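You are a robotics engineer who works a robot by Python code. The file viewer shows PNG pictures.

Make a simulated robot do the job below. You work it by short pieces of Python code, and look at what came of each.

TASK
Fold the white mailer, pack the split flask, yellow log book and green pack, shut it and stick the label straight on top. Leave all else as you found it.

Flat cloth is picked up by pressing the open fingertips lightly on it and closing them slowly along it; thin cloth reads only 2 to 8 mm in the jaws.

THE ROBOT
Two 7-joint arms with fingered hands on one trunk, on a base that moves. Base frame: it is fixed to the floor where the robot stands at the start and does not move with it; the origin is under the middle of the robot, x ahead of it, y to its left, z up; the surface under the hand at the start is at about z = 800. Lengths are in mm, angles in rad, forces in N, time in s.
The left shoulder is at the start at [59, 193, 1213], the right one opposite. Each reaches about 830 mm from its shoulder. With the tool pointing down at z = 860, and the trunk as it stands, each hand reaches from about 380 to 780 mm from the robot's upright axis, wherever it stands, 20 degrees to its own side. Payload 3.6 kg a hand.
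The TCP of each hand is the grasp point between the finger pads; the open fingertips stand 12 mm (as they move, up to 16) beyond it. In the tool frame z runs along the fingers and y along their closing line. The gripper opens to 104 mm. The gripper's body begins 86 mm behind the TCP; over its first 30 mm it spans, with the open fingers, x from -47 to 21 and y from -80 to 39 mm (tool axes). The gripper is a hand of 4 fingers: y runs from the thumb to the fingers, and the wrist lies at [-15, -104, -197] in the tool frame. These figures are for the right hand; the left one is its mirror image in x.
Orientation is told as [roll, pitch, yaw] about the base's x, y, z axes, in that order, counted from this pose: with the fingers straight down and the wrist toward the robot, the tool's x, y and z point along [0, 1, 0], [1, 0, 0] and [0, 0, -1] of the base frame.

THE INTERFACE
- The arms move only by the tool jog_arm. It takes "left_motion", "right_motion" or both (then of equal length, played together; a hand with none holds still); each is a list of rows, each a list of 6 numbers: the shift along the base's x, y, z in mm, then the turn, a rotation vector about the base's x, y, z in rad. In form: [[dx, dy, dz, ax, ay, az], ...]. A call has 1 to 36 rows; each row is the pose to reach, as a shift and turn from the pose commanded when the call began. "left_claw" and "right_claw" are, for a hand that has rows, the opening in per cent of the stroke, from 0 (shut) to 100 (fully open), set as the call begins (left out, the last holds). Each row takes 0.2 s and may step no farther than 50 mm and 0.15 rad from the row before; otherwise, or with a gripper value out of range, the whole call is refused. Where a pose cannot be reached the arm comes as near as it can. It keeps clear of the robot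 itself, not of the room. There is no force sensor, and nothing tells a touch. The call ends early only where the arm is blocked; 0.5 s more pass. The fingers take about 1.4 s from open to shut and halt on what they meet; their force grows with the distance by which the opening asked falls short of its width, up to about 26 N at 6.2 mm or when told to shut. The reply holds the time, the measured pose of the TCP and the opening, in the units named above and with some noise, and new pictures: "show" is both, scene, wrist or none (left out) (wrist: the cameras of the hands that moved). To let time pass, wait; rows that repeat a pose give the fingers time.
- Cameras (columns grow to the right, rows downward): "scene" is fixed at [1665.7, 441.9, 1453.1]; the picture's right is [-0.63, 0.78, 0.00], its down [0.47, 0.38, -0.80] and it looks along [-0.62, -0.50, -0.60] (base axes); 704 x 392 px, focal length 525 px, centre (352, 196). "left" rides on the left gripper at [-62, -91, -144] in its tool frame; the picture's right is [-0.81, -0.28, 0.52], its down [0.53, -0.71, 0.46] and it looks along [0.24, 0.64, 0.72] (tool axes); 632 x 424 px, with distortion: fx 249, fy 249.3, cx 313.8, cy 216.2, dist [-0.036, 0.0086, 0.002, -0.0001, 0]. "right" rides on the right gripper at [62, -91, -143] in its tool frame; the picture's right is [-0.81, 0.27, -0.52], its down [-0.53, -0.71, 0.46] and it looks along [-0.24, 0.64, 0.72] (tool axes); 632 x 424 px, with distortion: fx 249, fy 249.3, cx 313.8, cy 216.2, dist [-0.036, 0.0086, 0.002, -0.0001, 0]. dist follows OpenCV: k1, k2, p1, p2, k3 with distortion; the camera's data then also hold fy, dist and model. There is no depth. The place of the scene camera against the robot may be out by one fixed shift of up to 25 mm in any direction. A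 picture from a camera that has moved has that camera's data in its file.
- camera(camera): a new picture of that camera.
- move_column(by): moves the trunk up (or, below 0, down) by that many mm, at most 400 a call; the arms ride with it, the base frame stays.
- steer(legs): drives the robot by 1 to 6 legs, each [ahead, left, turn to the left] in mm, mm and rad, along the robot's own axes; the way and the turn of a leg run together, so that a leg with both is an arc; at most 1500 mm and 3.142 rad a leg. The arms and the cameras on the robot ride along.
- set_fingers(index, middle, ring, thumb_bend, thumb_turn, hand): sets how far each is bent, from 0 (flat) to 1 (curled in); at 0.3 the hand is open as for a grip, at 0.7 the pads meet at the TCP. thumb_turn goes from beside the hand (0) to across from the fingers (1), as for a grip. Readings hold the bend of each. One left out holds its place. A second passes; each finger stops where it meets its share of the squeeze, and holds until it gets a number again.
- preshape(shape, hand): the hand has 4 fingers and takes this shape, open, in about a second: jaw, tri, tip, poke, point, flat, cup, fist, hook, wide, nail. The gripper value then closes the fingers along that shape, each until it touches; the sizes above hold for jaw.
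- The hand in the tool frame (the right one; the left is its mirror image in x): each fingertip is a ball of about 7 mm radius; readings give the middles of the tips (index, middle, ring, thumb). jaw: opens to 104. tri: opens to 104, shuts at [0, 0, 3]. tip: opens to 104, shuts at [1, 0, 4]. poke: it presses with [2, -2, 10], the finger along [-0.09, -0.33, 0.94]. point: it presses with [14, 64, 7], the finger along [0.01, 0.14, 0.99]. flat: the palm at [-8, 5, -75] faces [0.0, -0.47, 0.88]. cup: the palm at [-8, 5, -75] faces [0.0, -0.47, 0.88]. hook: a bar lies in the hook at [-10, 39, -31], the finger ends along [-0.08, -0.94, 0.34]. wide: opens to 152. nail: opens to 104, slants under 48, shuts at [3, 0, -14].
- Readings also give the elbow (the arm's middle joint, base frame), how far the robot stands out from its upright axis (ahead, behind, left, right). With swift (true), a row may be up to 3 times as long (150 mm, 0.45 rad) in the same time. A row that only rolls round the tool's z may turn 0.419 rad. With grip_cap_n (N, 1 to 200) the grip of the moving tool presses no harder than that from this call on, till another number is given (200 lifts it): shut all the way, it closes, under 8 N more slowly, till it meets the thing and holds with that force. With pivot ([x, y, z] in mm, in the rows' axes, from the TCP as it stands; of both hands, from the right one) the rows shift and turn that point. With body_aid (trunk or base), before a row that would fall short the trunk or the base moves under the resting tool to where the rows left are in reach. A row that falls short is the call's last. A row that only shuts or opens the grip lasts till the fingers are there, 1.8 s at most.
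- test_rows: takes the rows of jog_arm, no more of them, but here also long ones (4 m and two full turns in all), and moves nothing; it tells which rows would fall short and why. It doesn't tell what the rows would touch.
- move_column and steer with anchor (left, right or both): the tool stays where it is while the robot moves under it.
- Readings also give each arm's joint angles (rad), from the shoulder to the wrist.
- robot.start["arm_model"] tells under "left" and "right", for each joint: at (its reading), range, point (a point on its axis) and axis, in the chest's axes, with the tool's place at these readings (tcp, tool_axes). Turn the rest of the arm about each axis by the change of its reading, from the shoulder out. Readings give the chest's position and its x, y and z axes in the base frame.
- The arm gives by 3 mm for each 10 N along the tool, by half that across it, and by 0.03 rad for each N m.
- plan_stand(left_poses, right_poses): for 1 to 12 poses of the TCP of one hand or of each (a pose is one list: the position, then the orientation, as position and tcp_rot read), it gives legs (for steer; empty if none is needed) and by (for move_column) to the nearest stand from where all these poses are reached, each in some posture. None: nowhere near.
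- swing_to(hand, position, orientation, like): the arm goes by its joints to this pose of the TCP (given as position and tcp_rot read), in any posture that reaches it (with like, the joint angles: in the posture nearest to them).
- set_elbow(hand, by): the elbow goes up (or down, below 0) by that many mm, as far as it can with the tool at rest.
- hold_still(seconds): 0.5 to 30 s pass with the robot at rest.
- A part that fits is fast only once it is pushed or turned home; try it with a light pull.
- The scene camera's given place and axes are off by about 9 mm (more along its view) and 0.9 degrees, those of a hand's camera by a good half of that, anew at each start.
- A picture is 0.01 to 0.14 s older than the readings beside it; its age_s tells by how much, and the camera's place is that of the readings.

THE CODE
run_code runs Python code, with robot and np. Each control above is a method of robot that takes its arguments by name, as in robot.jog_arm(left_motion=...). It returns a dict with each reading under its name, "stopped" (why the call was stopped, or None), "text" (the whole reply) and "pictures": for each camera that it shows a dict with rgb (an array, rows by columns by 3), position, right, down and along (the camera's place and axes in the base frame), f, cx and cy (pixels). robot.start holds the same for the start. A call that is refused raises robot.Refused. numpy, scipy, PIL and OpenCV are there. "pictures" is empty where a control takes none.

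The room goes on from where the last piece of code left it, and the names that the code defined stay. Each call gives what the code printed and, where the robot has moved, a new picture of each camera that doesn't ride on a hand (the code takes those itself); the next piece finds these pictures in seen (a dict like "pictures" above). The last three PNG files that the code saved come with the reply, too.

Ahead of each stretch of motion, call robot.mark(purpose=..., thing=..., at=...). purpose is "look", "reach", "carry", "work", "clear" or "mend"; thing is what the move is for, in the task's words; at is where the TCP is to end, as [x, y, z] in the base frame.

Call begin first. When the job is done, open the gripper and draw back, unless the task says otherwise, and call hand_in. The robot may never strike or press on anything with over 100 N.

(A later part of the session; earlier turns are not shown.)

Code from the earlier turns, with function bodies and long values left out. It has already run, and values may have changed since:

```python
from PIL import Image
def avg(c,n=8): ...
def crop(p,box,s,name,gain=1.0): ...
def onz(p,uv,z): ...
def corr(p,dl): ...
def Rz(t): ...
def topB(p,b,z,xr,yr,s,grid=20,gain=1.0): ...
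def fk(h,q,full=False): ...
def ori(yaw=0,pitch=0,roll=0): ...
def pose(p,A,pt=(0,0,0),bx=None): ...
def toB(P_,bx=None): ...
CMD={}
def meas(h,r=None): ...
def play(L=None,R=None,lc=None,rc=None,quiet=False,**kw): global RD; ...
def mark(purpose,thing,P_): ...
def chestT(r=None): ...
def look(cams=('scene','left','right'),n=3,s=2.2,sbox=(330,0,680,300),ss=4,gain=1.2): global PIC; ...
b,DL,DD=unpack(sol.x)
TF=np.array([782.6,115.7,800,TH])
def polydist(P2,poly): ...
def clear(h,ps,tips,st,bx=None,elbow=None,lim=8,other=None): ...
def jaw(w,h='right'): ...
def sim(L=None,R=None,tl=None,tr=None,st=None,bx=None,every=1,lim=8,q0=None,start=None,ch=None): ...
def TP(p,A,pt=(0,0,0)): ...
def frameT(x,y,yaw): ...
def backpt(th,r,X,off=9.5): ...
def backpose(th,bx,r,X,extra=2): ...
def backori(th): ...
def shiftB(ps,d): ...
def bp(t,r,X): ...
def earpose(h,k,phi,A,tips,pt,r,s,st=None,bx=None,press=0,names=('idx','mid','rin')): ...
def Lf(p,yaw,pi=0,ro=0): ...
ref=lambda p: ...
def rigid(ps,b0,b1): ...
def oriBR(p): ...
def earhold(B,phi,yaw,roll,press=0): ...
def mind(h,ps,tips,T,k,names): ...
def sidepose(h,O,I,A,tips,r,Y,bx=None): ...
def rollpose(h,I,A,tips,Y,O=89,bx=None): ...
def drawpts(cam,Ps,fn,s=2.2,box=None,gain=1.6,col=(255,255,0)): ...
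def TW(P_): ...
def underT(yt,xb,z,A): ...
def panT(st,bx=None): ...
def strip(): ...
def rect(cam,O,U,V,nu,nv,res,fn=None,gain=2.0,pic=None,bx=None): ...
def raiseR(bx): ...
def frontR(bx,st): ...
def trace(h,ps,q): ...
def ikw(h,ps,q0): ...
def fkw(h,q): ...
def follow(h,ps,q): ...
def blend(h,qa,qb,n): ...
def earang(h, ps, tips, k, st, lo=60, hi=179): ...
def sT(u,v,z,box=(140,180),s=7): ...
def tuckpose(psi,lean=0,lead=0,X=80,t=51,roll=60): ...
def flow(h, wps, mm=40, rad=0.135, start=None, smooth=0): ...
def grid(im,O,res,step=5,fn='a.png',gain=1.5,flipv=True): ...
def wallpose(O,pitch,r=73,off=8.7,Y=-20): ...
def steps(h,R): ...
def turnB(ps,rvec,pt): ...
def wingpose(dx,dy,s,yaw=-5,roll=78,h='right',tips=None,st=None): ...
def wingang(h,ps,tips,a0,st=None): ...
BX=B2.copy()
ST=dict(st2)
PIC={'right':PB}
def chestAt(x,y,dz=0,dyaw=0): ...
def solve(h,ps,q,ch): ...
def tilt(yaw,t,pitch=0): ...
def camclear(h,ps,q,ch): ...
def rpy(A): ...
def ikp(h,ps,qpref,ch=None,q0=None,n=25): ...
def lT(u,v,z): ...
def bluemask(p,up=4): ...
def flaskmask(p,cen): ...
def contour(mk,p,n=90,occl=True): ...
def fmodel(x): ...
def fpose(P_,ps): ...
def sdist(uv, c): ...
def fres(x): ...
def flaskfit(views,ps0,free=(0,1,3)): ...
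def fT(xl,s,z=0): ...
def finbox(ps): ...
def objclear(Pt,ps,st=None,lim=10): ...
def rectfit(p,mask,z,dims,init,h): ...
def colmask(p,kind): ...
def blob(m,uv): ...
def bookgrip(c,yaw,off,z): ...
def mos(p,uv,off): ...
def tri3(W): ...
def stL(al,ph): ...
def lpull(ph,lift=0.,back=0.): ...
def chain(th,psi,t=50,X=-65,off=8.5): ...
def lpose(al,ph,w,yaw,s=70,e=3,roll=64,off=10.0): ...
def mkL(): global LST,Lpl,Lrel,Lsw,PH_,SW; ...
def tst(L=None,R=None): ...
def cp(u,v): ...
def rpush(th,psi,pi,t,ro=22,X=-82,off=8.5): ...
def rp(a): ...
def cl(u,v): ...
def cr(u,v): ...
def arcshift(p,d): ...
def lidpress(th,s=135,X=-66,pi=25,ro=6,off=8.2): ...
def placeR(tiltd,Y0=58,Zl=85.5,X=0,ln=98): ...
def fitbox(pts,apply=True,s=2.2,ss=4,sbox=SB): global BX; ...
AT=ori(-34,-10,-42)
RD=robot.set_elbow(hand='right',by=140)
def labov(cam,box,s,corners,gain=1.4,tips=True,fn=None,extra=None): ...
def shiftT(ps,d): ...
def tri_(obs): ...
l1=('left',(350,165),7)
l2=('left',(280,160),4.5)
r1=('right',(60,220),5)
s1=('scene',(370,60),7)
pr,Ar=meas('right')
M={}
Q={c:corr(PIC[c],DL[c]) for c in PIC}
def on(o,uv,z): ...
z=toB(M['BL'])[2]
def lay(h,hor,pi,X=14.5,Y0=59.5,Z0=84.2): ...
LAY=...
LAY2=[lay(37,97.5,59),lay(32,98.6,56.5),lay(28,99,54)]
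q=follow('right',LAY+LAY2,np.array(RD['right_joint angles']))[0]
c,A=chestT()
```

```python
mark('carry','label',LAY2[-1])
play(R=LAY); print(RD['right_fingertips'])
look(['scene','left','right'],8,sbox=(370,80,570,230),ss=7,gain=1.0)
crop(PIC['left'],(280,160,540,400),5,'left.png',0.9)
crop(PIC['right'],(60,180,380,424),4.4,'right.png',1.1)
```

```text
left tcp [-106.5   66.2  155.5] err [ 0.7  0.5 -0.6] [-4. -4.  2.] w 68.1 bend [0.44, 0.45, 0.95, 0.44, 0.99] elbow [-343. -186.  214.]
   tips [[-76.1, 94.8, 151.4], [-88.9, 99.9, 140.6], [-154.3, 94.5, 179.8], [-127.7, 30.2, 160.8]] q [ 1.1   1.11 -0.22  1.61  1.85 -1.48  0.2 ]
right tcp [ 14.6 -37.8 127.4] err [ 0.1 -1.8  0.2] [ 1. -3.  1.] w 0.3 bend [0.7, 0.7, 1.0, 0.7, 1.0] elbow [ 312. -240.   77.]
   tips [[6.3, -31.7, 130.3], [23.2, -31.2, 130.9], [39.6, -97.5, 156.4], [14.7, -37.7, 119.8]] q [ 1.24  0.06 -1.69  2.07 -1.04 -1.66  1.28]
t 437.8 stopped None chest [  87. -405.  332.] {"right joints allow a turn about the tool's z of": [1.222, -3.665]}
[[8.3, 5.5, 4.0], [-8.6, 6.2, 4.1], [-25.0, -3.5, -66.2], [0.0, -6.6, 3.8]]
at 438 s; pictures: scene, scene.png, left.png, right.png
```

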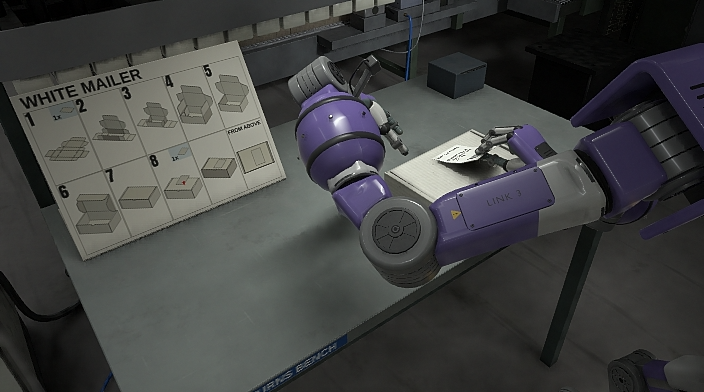

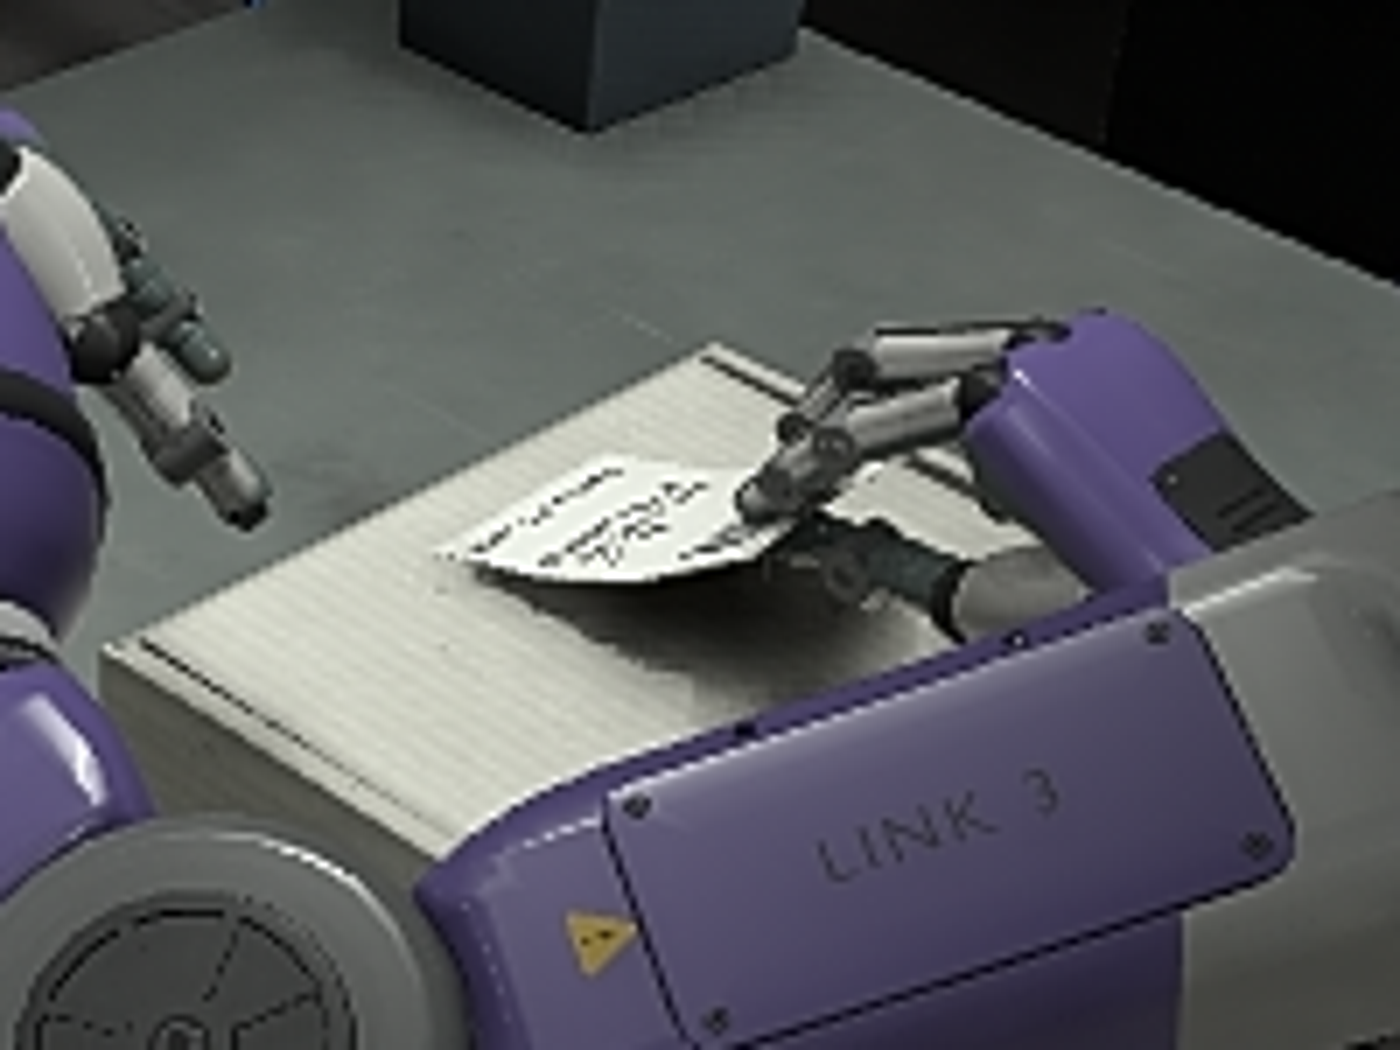

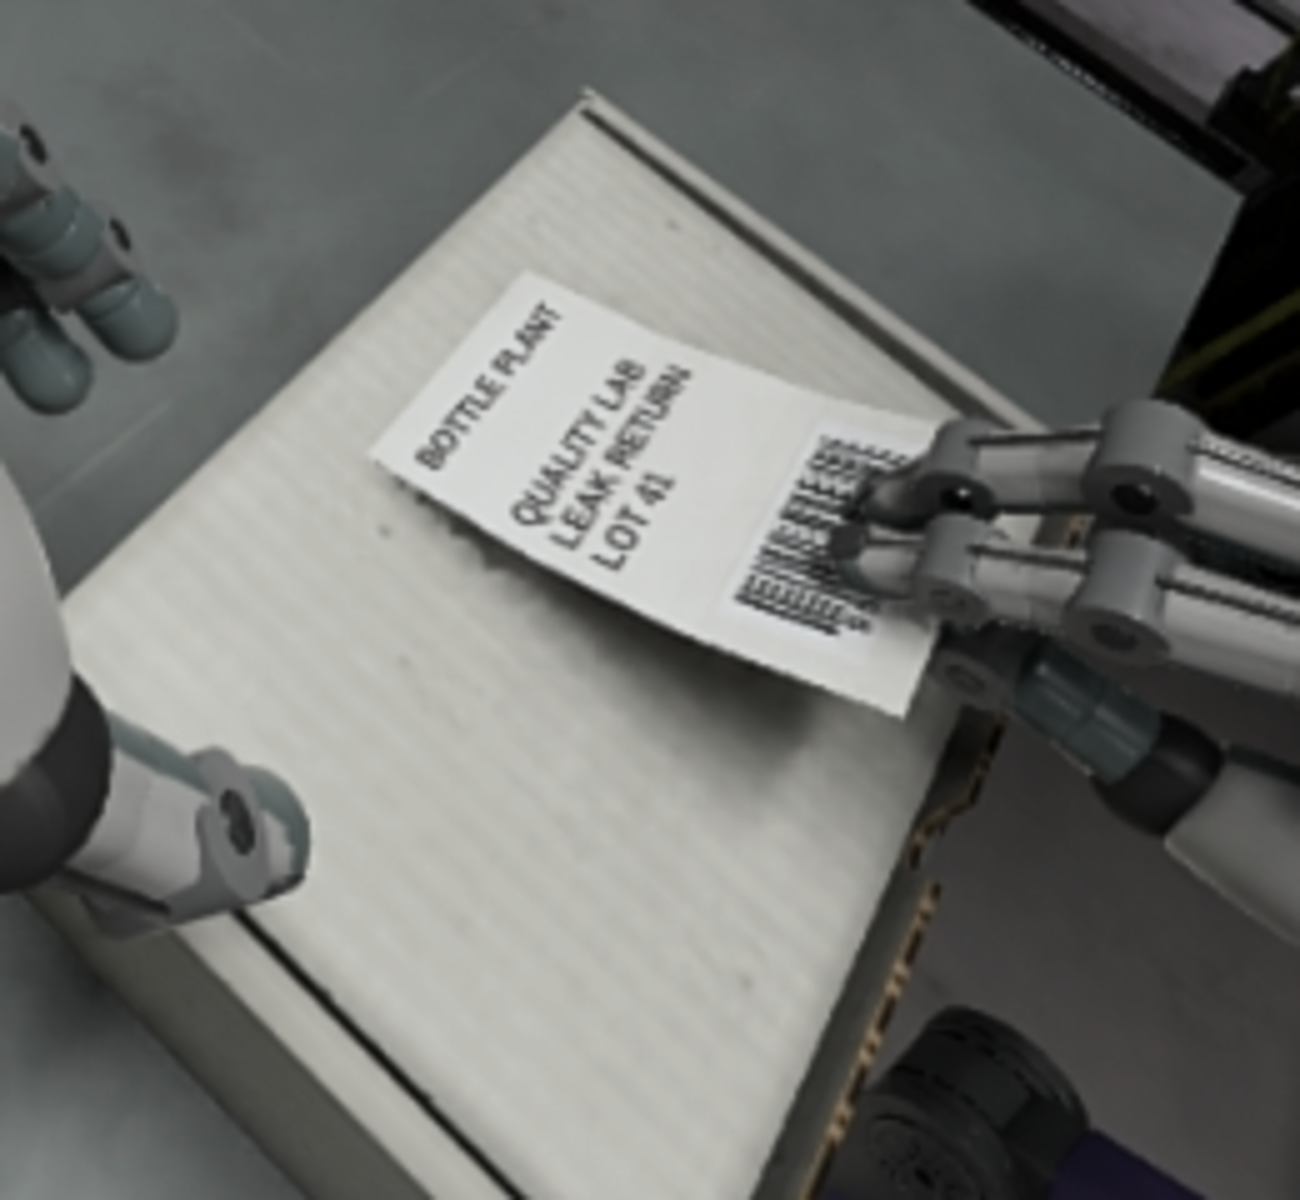

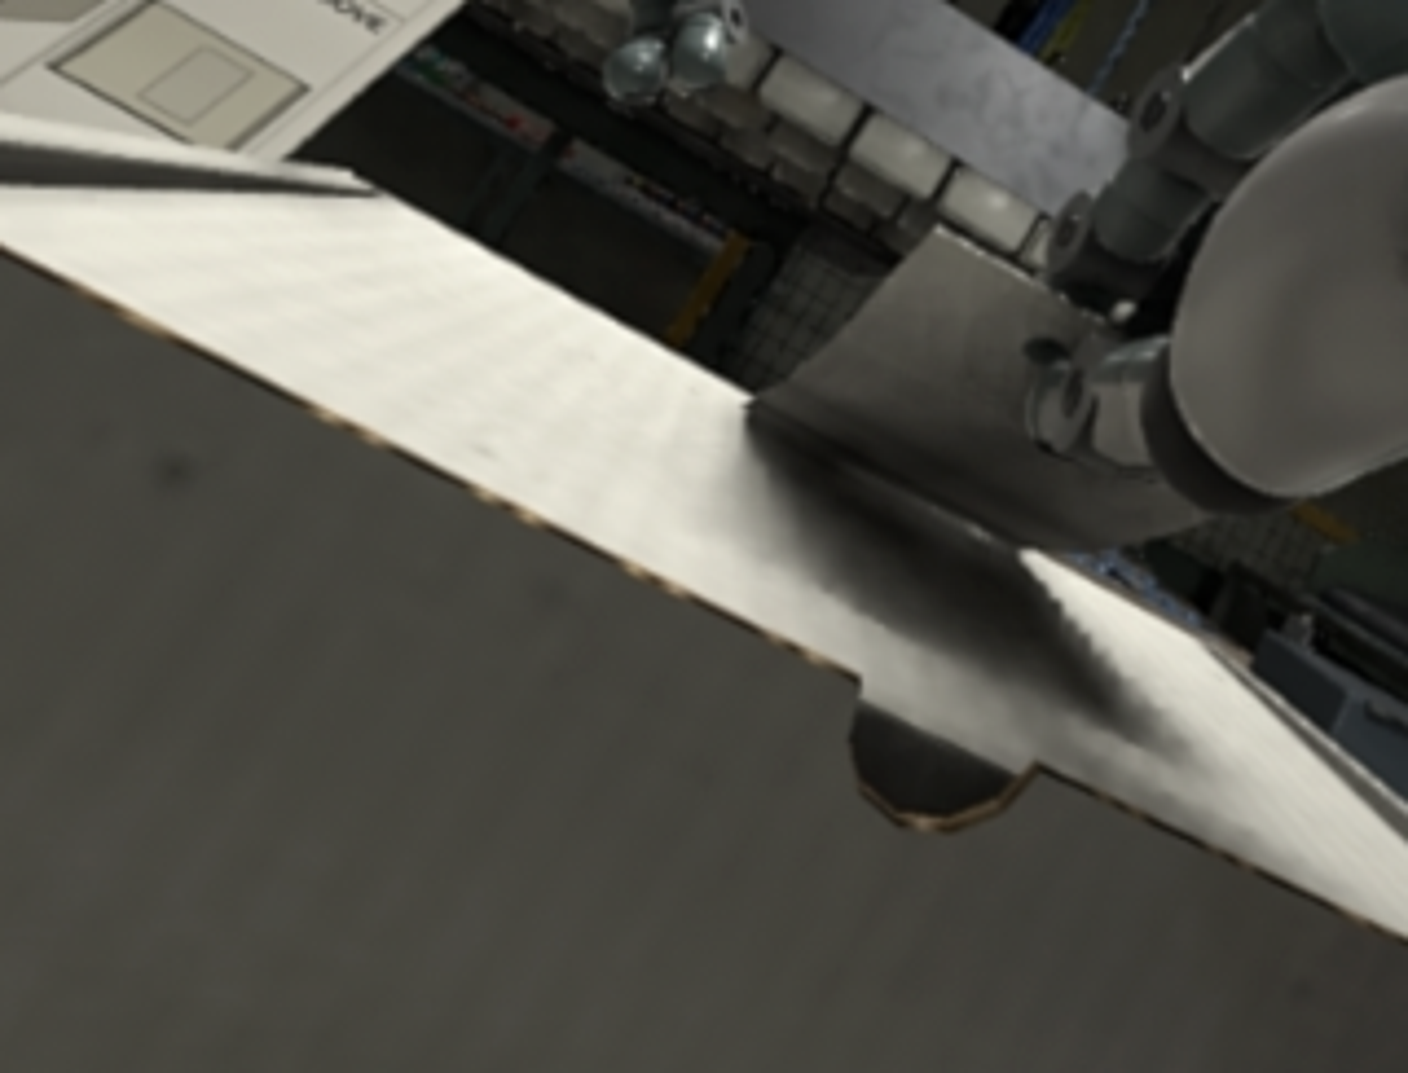

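```python
Q={c:corr(PIC[c],DL[c]) for c in PIC}
l3=('left',(280,160),5); r3=('right',(60,180),4.4); s3=('scene',(370,80),7)
print('far edge L',on(l3,(368,455),84.7).round(1),on(l3,(526,268),84.7).round(1),' S',on(s3,(447,557),84.7).round(1),on(s3,(612,452),84.7).round(1))
print('back edge L',on(l3,(63,603),85.5).round(1),on(l3,(578,106),85.5).round(1))
X,r=tri_([l3+((905,718),),r3+((938,226),)]); print('FL',toB(X).round(1),r)
im=topB(Q['left'],BX,84.5,(-140,140),(-100,100),4.5,gain=0.9); Image.fromarray(im).save('top.png')
tL=tri3(3)
def tack(X,Y,Z,A=AT): return pose((X,Y,Z+7),A,tL[1])
for A_ in [(-34,-10,-42),(-20,-10,-20),(-15,-15,-10),(-10,-20,0),(-10,-25,-5),(-20,-20,-25)]:
    ps=tack(14,44,84.5,ori(*A_)); q,e=ikp('left',ps,np.array(RD['left_joint angles'])); print(A_,round(e),q.round(1),camclear('left',ps,q,chestT())[0],toB(tL@ps[1].T+ps[0])[[0,1,3]].round(0).tolist())
    sim([ps],[LAY2[-1]],tl=tL,lim=6,q0={'left':q,'right':np.array(RD['right_joint angles'])})
```

```text
far edge L [-23.3  57.5  84.7] [53.6 59.9 84.7]  S [-21.6  52.9  84.7] [56.6 59.7 84.7]
back edge L [-98.1  81.6  85.5] [118.   80.4  85.5]
FL [-21.4 -45.7 131.8] [1.0, 1.0]
(-34, -10, -42) 0 [ 1.1  1.  -0.4  1.9  1.6 -1.3  0.5] 58 [[26.0, 39.0, 103.0], [14.0, 44.0, 91.0], [10.0, 28.0, 101.0]]
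0  L q4=1.9 q6=-1.3 {L: mid6:-0o} R q4=2.1 q6=-1.7 {}
(-20, -10, -20) 0 [ 1.1  0.9 -0.4  2.1  1.1 -1.5  0.8] 64 [[30.0, 39.0, 97.0], [14.0, 44.0, 91.0], [16.0, 26.0, 98.0]]
0  L q4=2.1 q6=-1.5 {L: mid6:-0o} R q4=2.1 q6=-1.7 {}
(-15, -15, -10) 0 [ 1.3  0.8 -0.5  2.1  1.  -1.8  0.9] 57 [[31.0, 40.0, 94.0], [14.0, 44.0, 91.0], [18.0, 27.0, 98.0]]
0  L q4=2.1 q6=-1.8 {L: mid6:-0o} R q4=2.1 q6=-1.7 {}
(-10, -20, 0) 0 [ 1.4  0.7 -0.7  2.   0.9 -2.   0.9] 51 [[31.0, 41.0, 91.0], [14.0, 44.0, 91.0], [20.0, 27.0, 98.0]]
0  L q4=2.0 q6=-2.0 {L: mid6:-0o} R q4=2.1 q6=-1.7 {}
(-10, -25, -5) 0 [ 1.4  0.7 -0.6  2.   1.  -2.   0.9] 51 [[31.0, 42.0, 93.0], [14.0, 44.0, 91.0], [20.0, 28.0, 100.0]]
0  L q4=2.0 q6=-2.0 {L: mid6:-0o} R q4=2.1 q6=-1.7 {}
(-20, -20, -25) 0 [ 1.2  0.8 -0.5  2.   1.3 -1.6  0.8] 60 [[29.0, 41.0, 98.0], [14.0, 44.0, 91.0], [16.0, 28.0, 101.0]]
0  L q4=2.0 q6=-1.6 {L: mid6:-0o} R q4=2.1 q6=-1.7 {}
at 438 s; pictures: top.png
```

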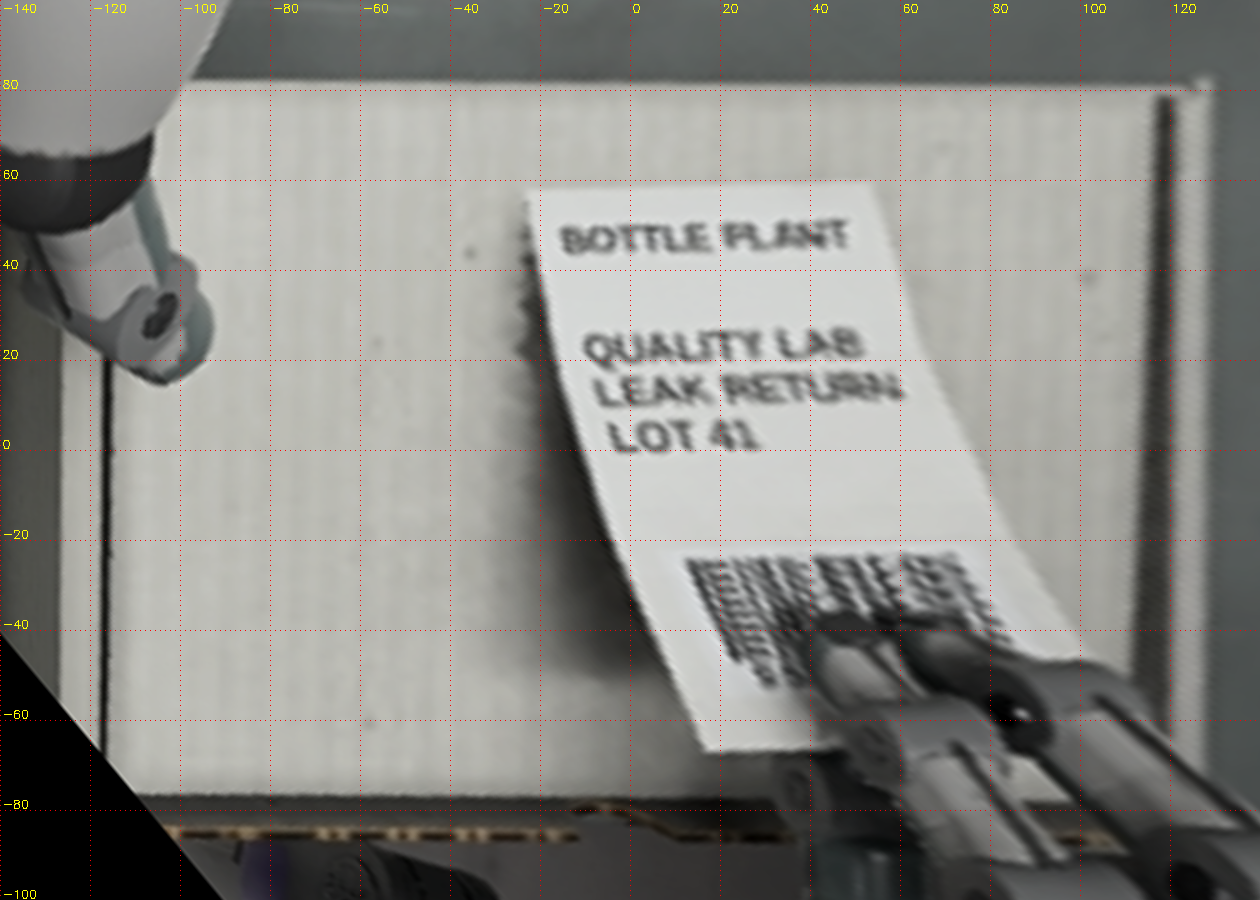

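```python
L2=[turnB(p,(0,0,a),(15,59,84)) for p,a in zip(LAY2,(-0.6,-1.1,-1.3))]
AT2=ori(-30,-10,-34)
L_=flow('left',[tack(-40,54,128,ori(-32,-10,-38)),tack(4,47,112,AT2),tack(14,46,100,AT2)+(14,)],mm=30)
R_=flow('right',L2,mm=3.2)
print(len(L_),len(R_),tst(L_,R_)); sim(L_,R_,tl=lambda i:tri3(max(3,68-14*i)),lim=14)
mark('work','label',tack(14,46,84,AT2))
play(L_,R_,lc=3); print(RD['right_fingertips'],RD['left_fingertips'])
look(['scene','left','right'],8,sbox=(370,80,570,230),ss=7,gain=1.0)
crop(PIC['left'],(240,150,560,424),4,'left.png',0.9)
crop(PIC['right'],(60,150,380,394),4.4,'right.png',1.1)
```

```text
6 5 every row is in reach
0  L q4=1.7 q6=-1.4 {} R q4=2.1 q6=-1.7 {}
1  L q4=1.8 q6=-1.4 {} R q4=2.1 q6=-1.7 {}
2  L q4=1.9 q6=-1.4 {} R q4=2.1 q6=-1.7 {}
3  L q4=1.9 q6=-1.3 {} R q4=2.1 q6=-1.7 {}
4  L q4=2.0 q6=-1.3 {} R q4=2.1 q6=-1.7 {L: th6:14o}
5  L q4=2.0 q6=-1.3 {} R q4=2.1 q6=-1.7 {L: th6:14o}
left tcp [ 17.5  37.1 113.5] err [ 2.6 -0.4 -2.8] [ 0. -4. -6.] w 18.3 bend [0.63, 0.65, 0.95, 0.6, 1.0] elbow [-313. -166.  182.]
   tips [[33.7, 45.2, 112.9], [18.7, 48.7, 103.0], [-27.9, 61.7, 145.2], [8.0, 17.4, 114.2]] q [ 1.13  0.97 -0.41  1.97  1.48 -1.32  0.59]
right tcp [ 11.8 -39.6 112. ] err [-0.4 -0.2 -0.2] [ 1. -4.  0.] w 0.3 bend [0.7, 0.7, 1.0, 0.7, 1.0] elbow [ 301. -248.   69.]
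   tips [[3.7, -33.0, 114.1], [20.6, -32.9, 114.6], [35.4, -95.8, 148.1], [11.8, -40.4, 104.4]] q [ 1.18  0.03 -1.63  2.07 -0.96 -1.69  1.22]
t 439.6 stopped None chest [  87. -405.  332.] {"left joints allow a turn about the tool's z of": [2.269, -3.142], "right joints allow a turn about the tool's z of": [1.047, -3.491]}
[[8.3, 5.5, 4.0], [-8.6, 6.2, 4.1], [-25.0, -3.5, -66.2], [0.0, -6.6, 3.8]] [[-9.3, 15.1, 3.9], [8.8, 12.3, 4.3], [25.3, -7.1, -54.6], [0.2, -21.5, 3.5]]
at 440 s; pictures: scene, scene.png, left.png, right.png
```

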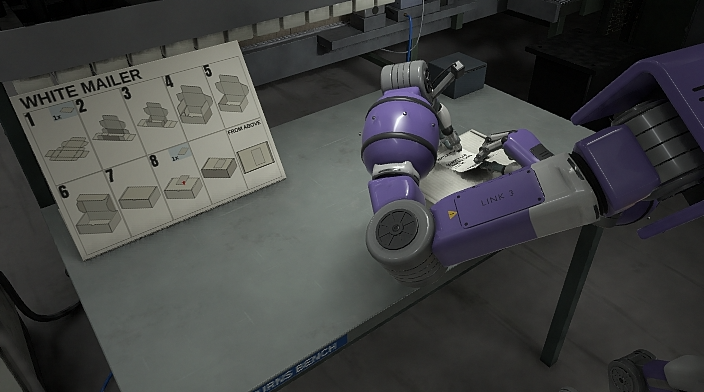

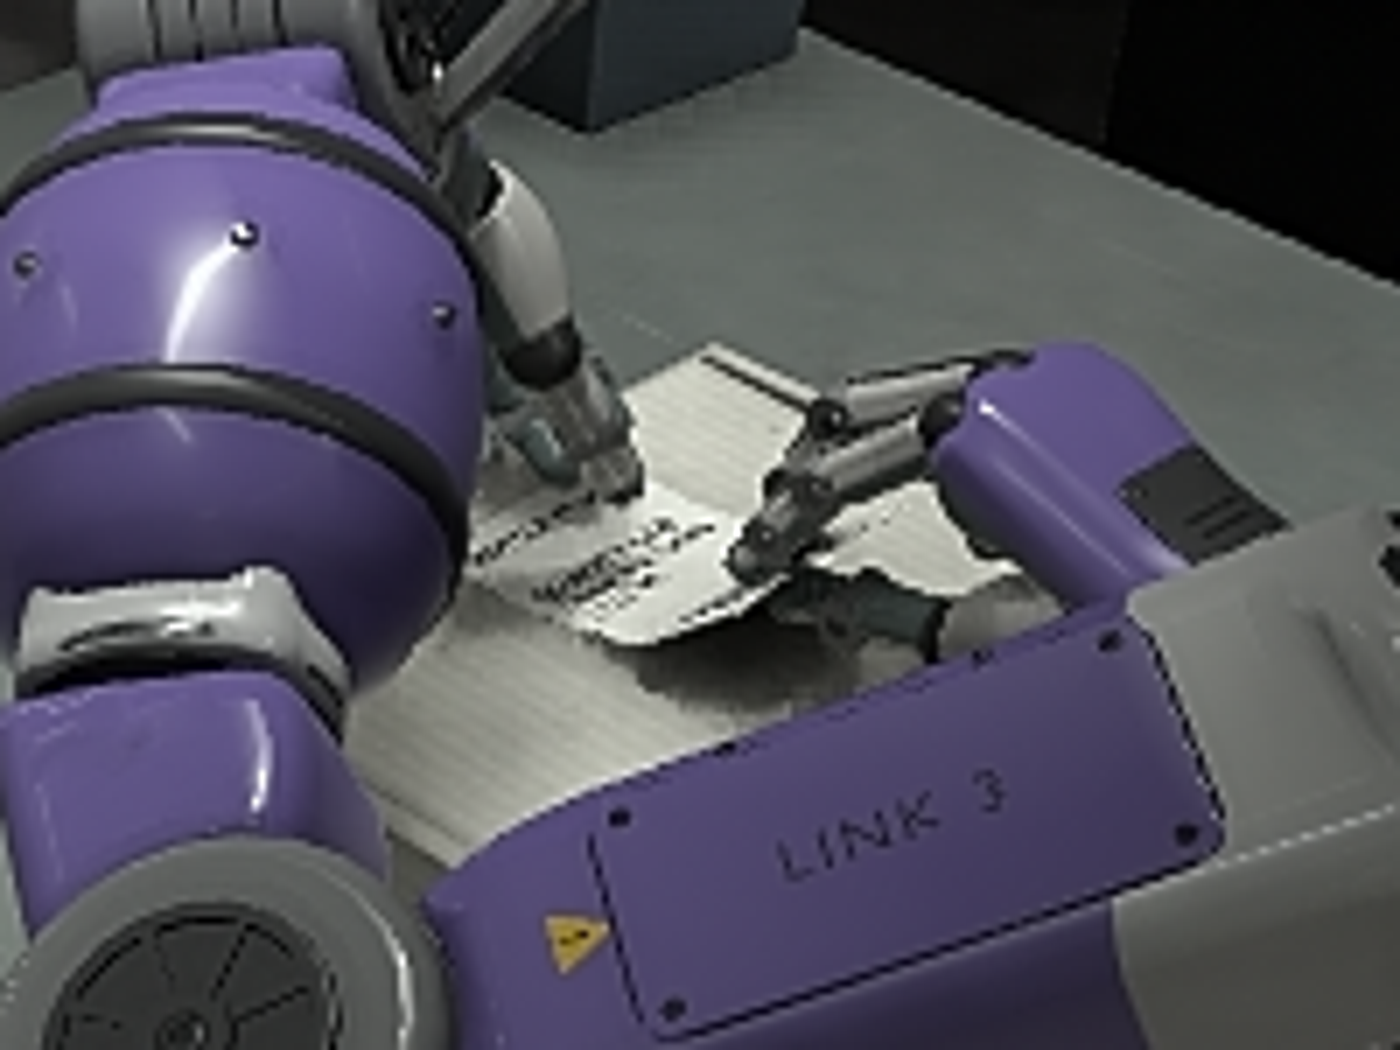

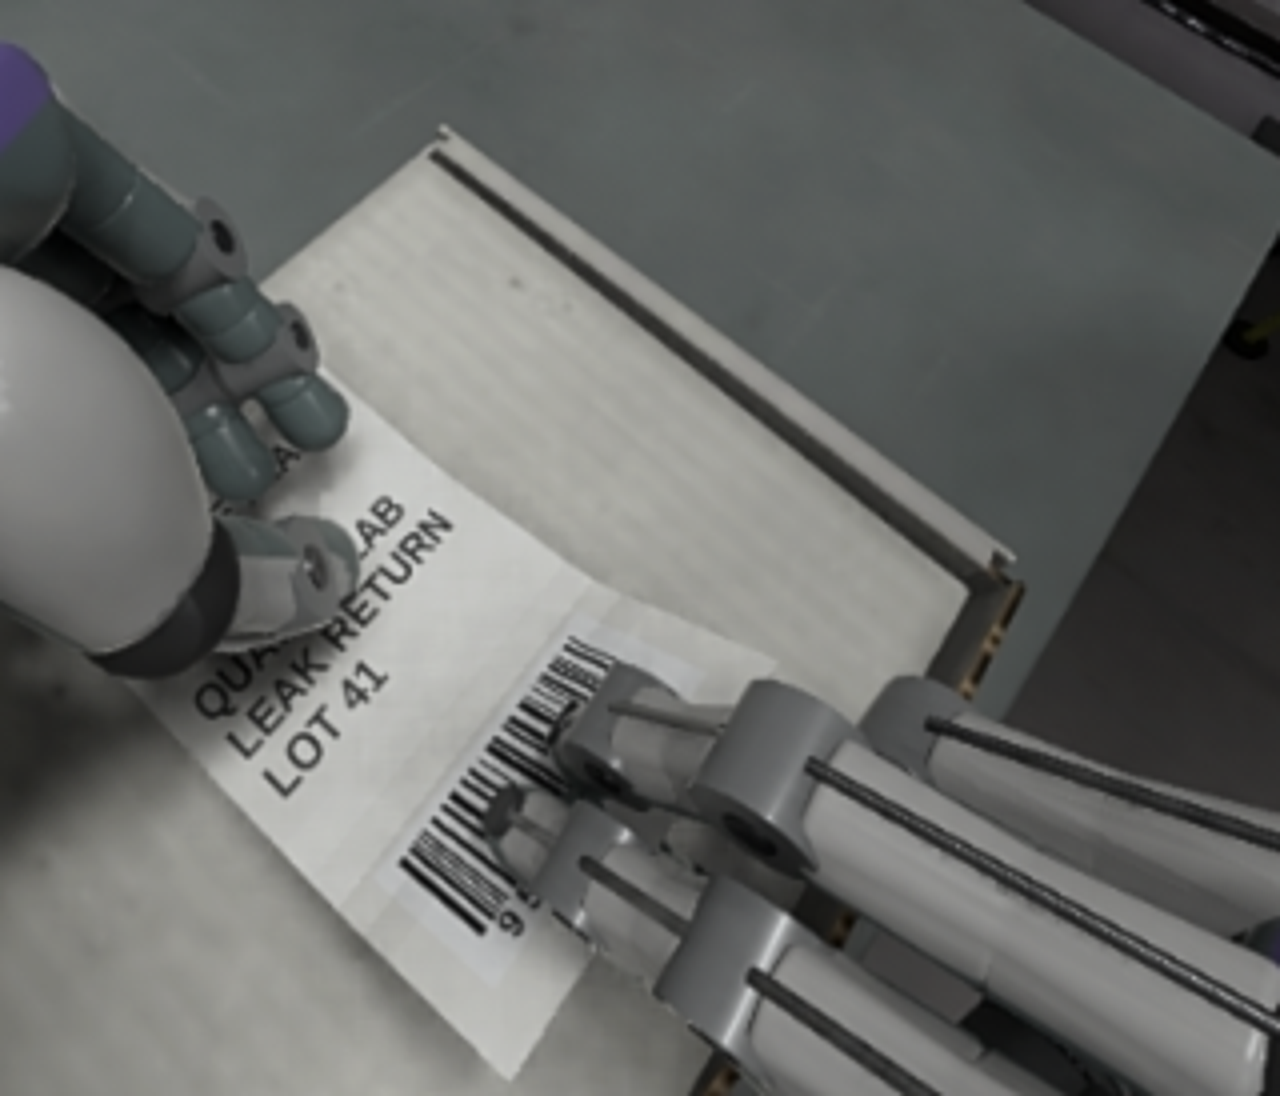

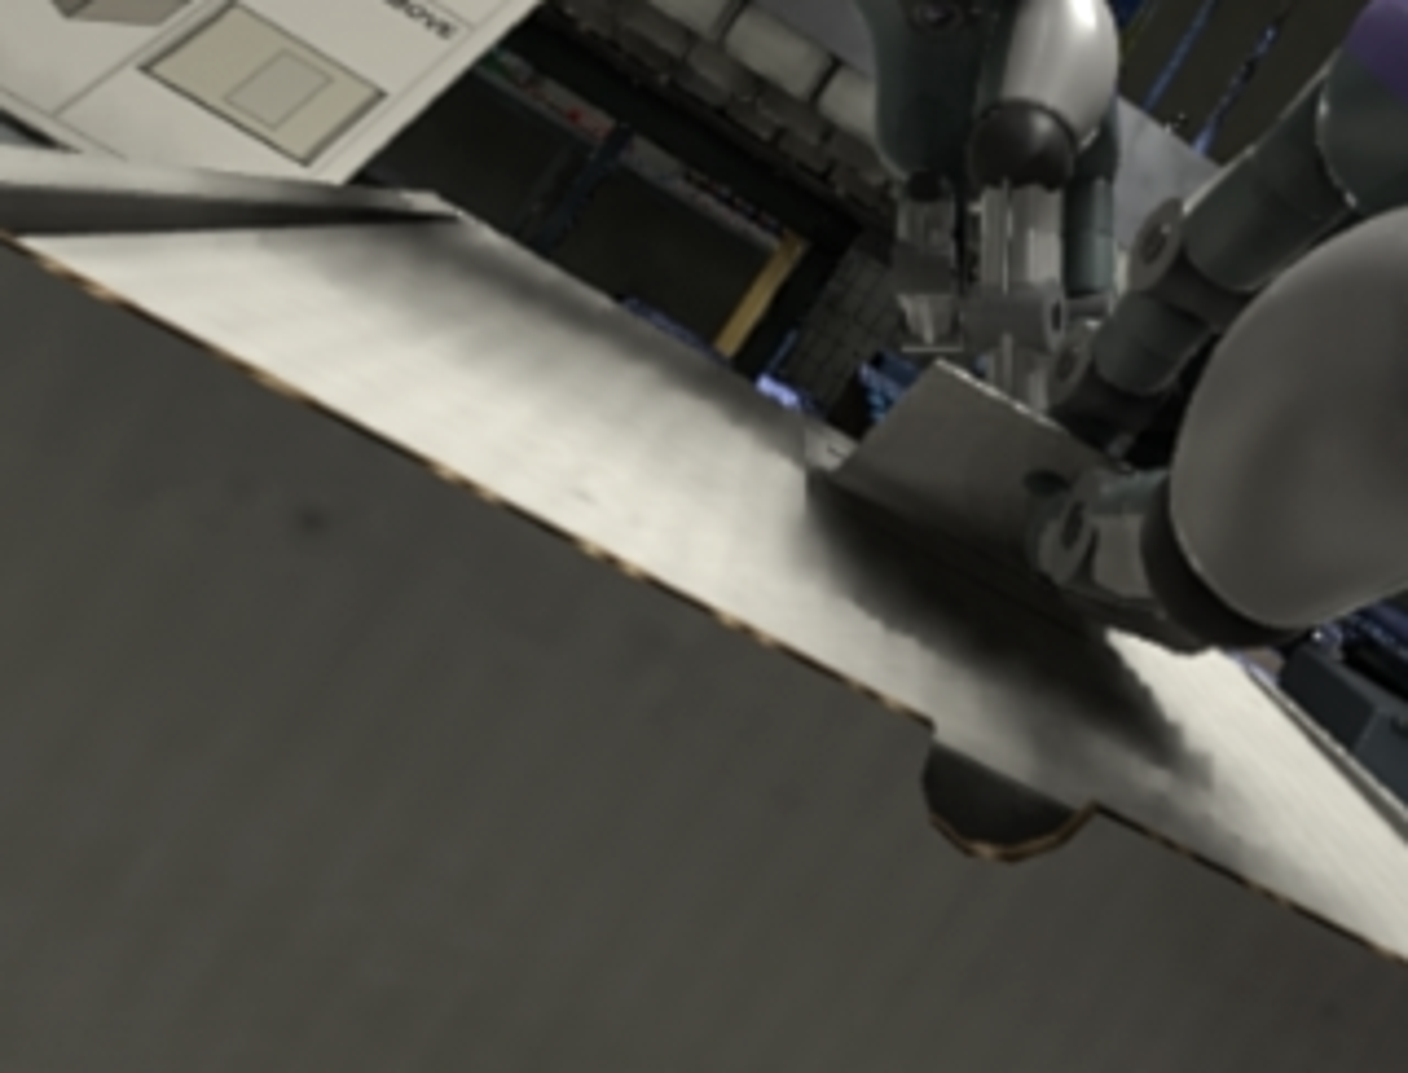

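```python
Q={c:corr(PIC[c],DL[c]) for c in PIC}
l4=('left',(240,150),4); r4=('right',(60,150),4.4); s3=('scene',(370,80),7)
im=topB(Q['left'],BX,84,(-140,140),(-100,100),4.5,gain=0.9); Image.fromarray(im).save('top.png')
im=topB(Q['scene'],BX,84,(-140,140),(-100,100),4.5,gain=0.95); Image.fromarray(im).save('top2.png')
X,r=tri_([l4+((510,1082),),r4+((940,360),)]); print('FL',toB(X).round(1),r)
X,r=tri_([l4+((340,915),),r4+((838,474),)]); print('hinge L',toB(X).round(1),r)
print(on(l4,(125,683),84).round(1),on(l4,(325,367),84.3).round(1),on(l4,(440,468),83.5).round(1))
```

```text
FL [-25.1 -45.1 117.7] [0.4, 0.4]
hinge L [-24.8 -17.6  91.5] [0.5, 0.5]
[-25.6  36.4  84. ] [50.7 55.4 84.3] [51.2 21.4 83.5]
at 440 s; pictures: top.png, top2.png
```

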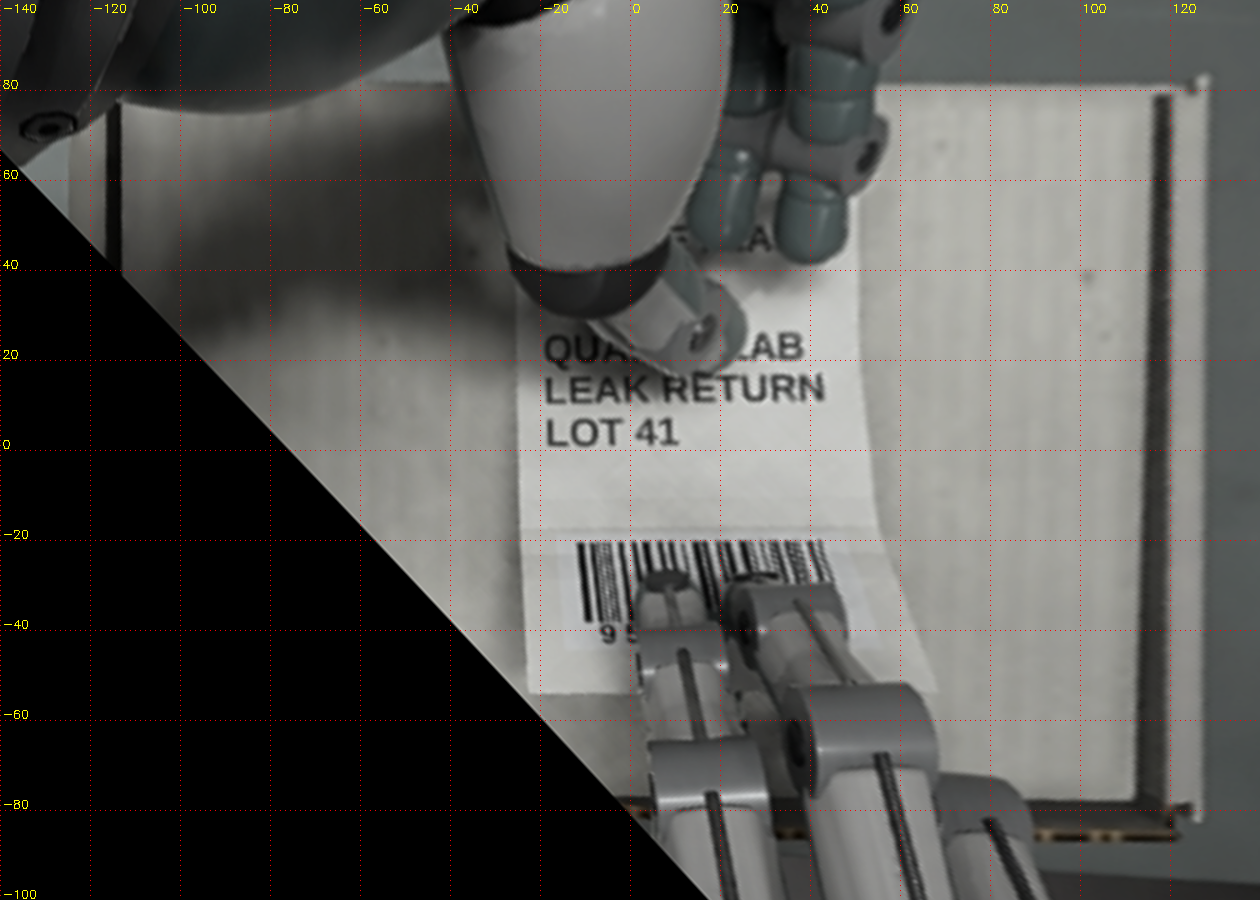

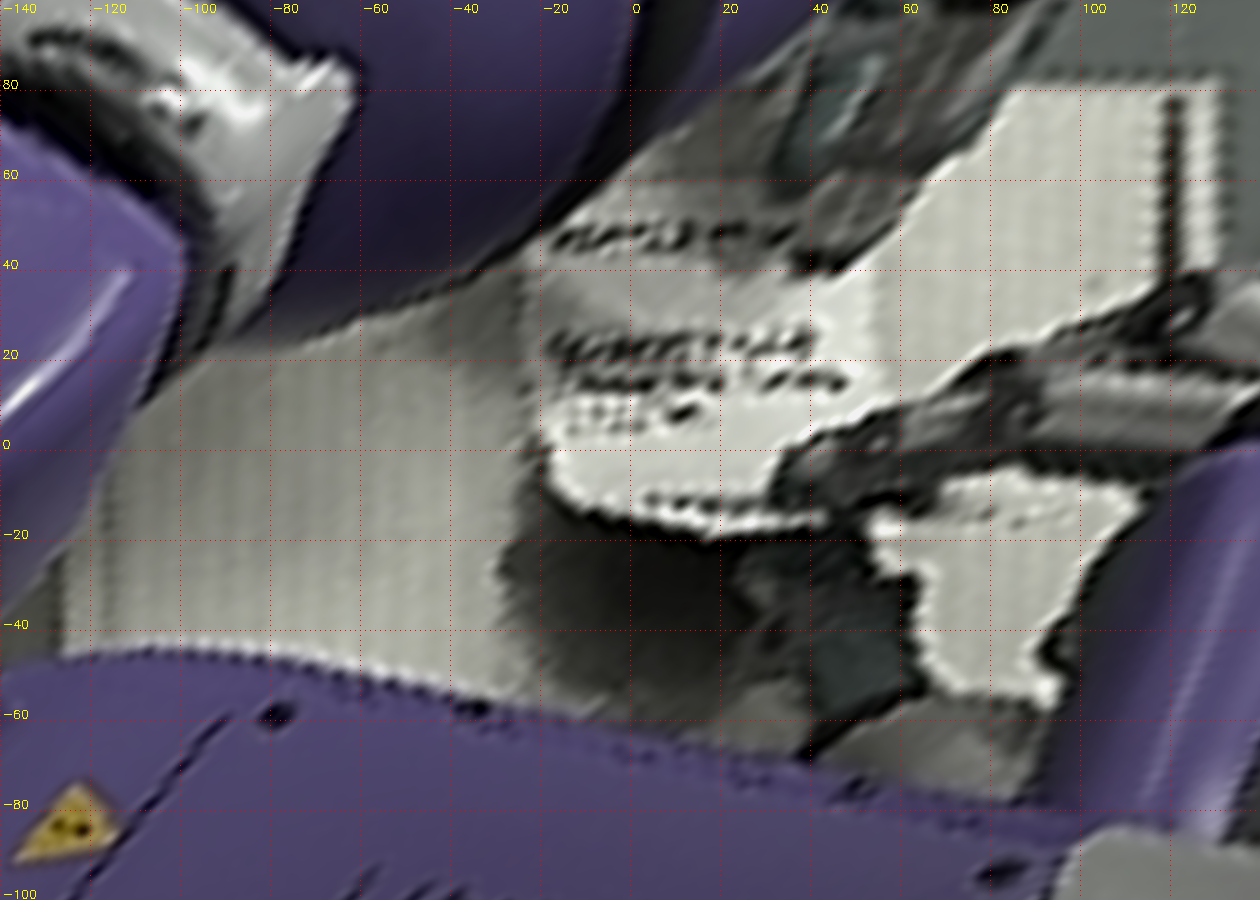

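```python
L0=CMD['left']; L_=[shiftB(L0,(x,0,z)) for x,z in ((-1,-6),(-2,-10.5),(-2,-13.5),(-2,-16))]
print(tst(L_)); mark('work','label',L_[-1])
play(L_); print(RD['left_fingertips'])
look(['left','right'],6,gain=1.0)
crop(PIC['left'],(240,150,560,424),4,'left.png',0.9)
crop(PIC['right'],(60,150,380,394),4.4,'right.png',1.1)
```

```text
every row is in reach
left tcp [ 16.1  38.4 101. ] err [3.2 1.  0.7] [ 3. -7. -3.] w 2.6 bend [0.68, 0.7, 0.95, 0.69, 1.0] elbow [-313. -172.  178.]
   tips [[28.6, 41.4, 102.1], [13.3, 46.9, 92.7], [-29.5, 62.9, 132.6], [12.4, 28.5, 100.1]] q [ 1.1   0.97 -0.41  1.96  1.47 -1.29  0.56]
right tcp [ 12.  -39.9 112.1] err [-0.3 -0.4 -0.1] [ 1. -4. -2.] w 0.3 bend [0.7, 0.7, 1.0, 0.7, 1.0] elbow [ 301. -248.   69.]
   tips [[4.2, -33.0, 114.1], [20.7, -33.1, 114.7], [35.5, -96.2, 148.2], [12.0, -40.7, 104.5]] q [ 1.18  0.03 -1.63  2.07 -0.96 -1.69  1.22]
t 441.1 stopped None chest [  87. -406.  332.] {"left joints allow a turn about the tool's z of": [2.269, -3.142]}
[[-9.2, 8.6, 3.1], [9.5, 7.2, 2.2], [25.3, -7.1, -54.6], [0.0, -10.1, 3.2]]
at 441 s; pictures: scene, left.png, right.png
```

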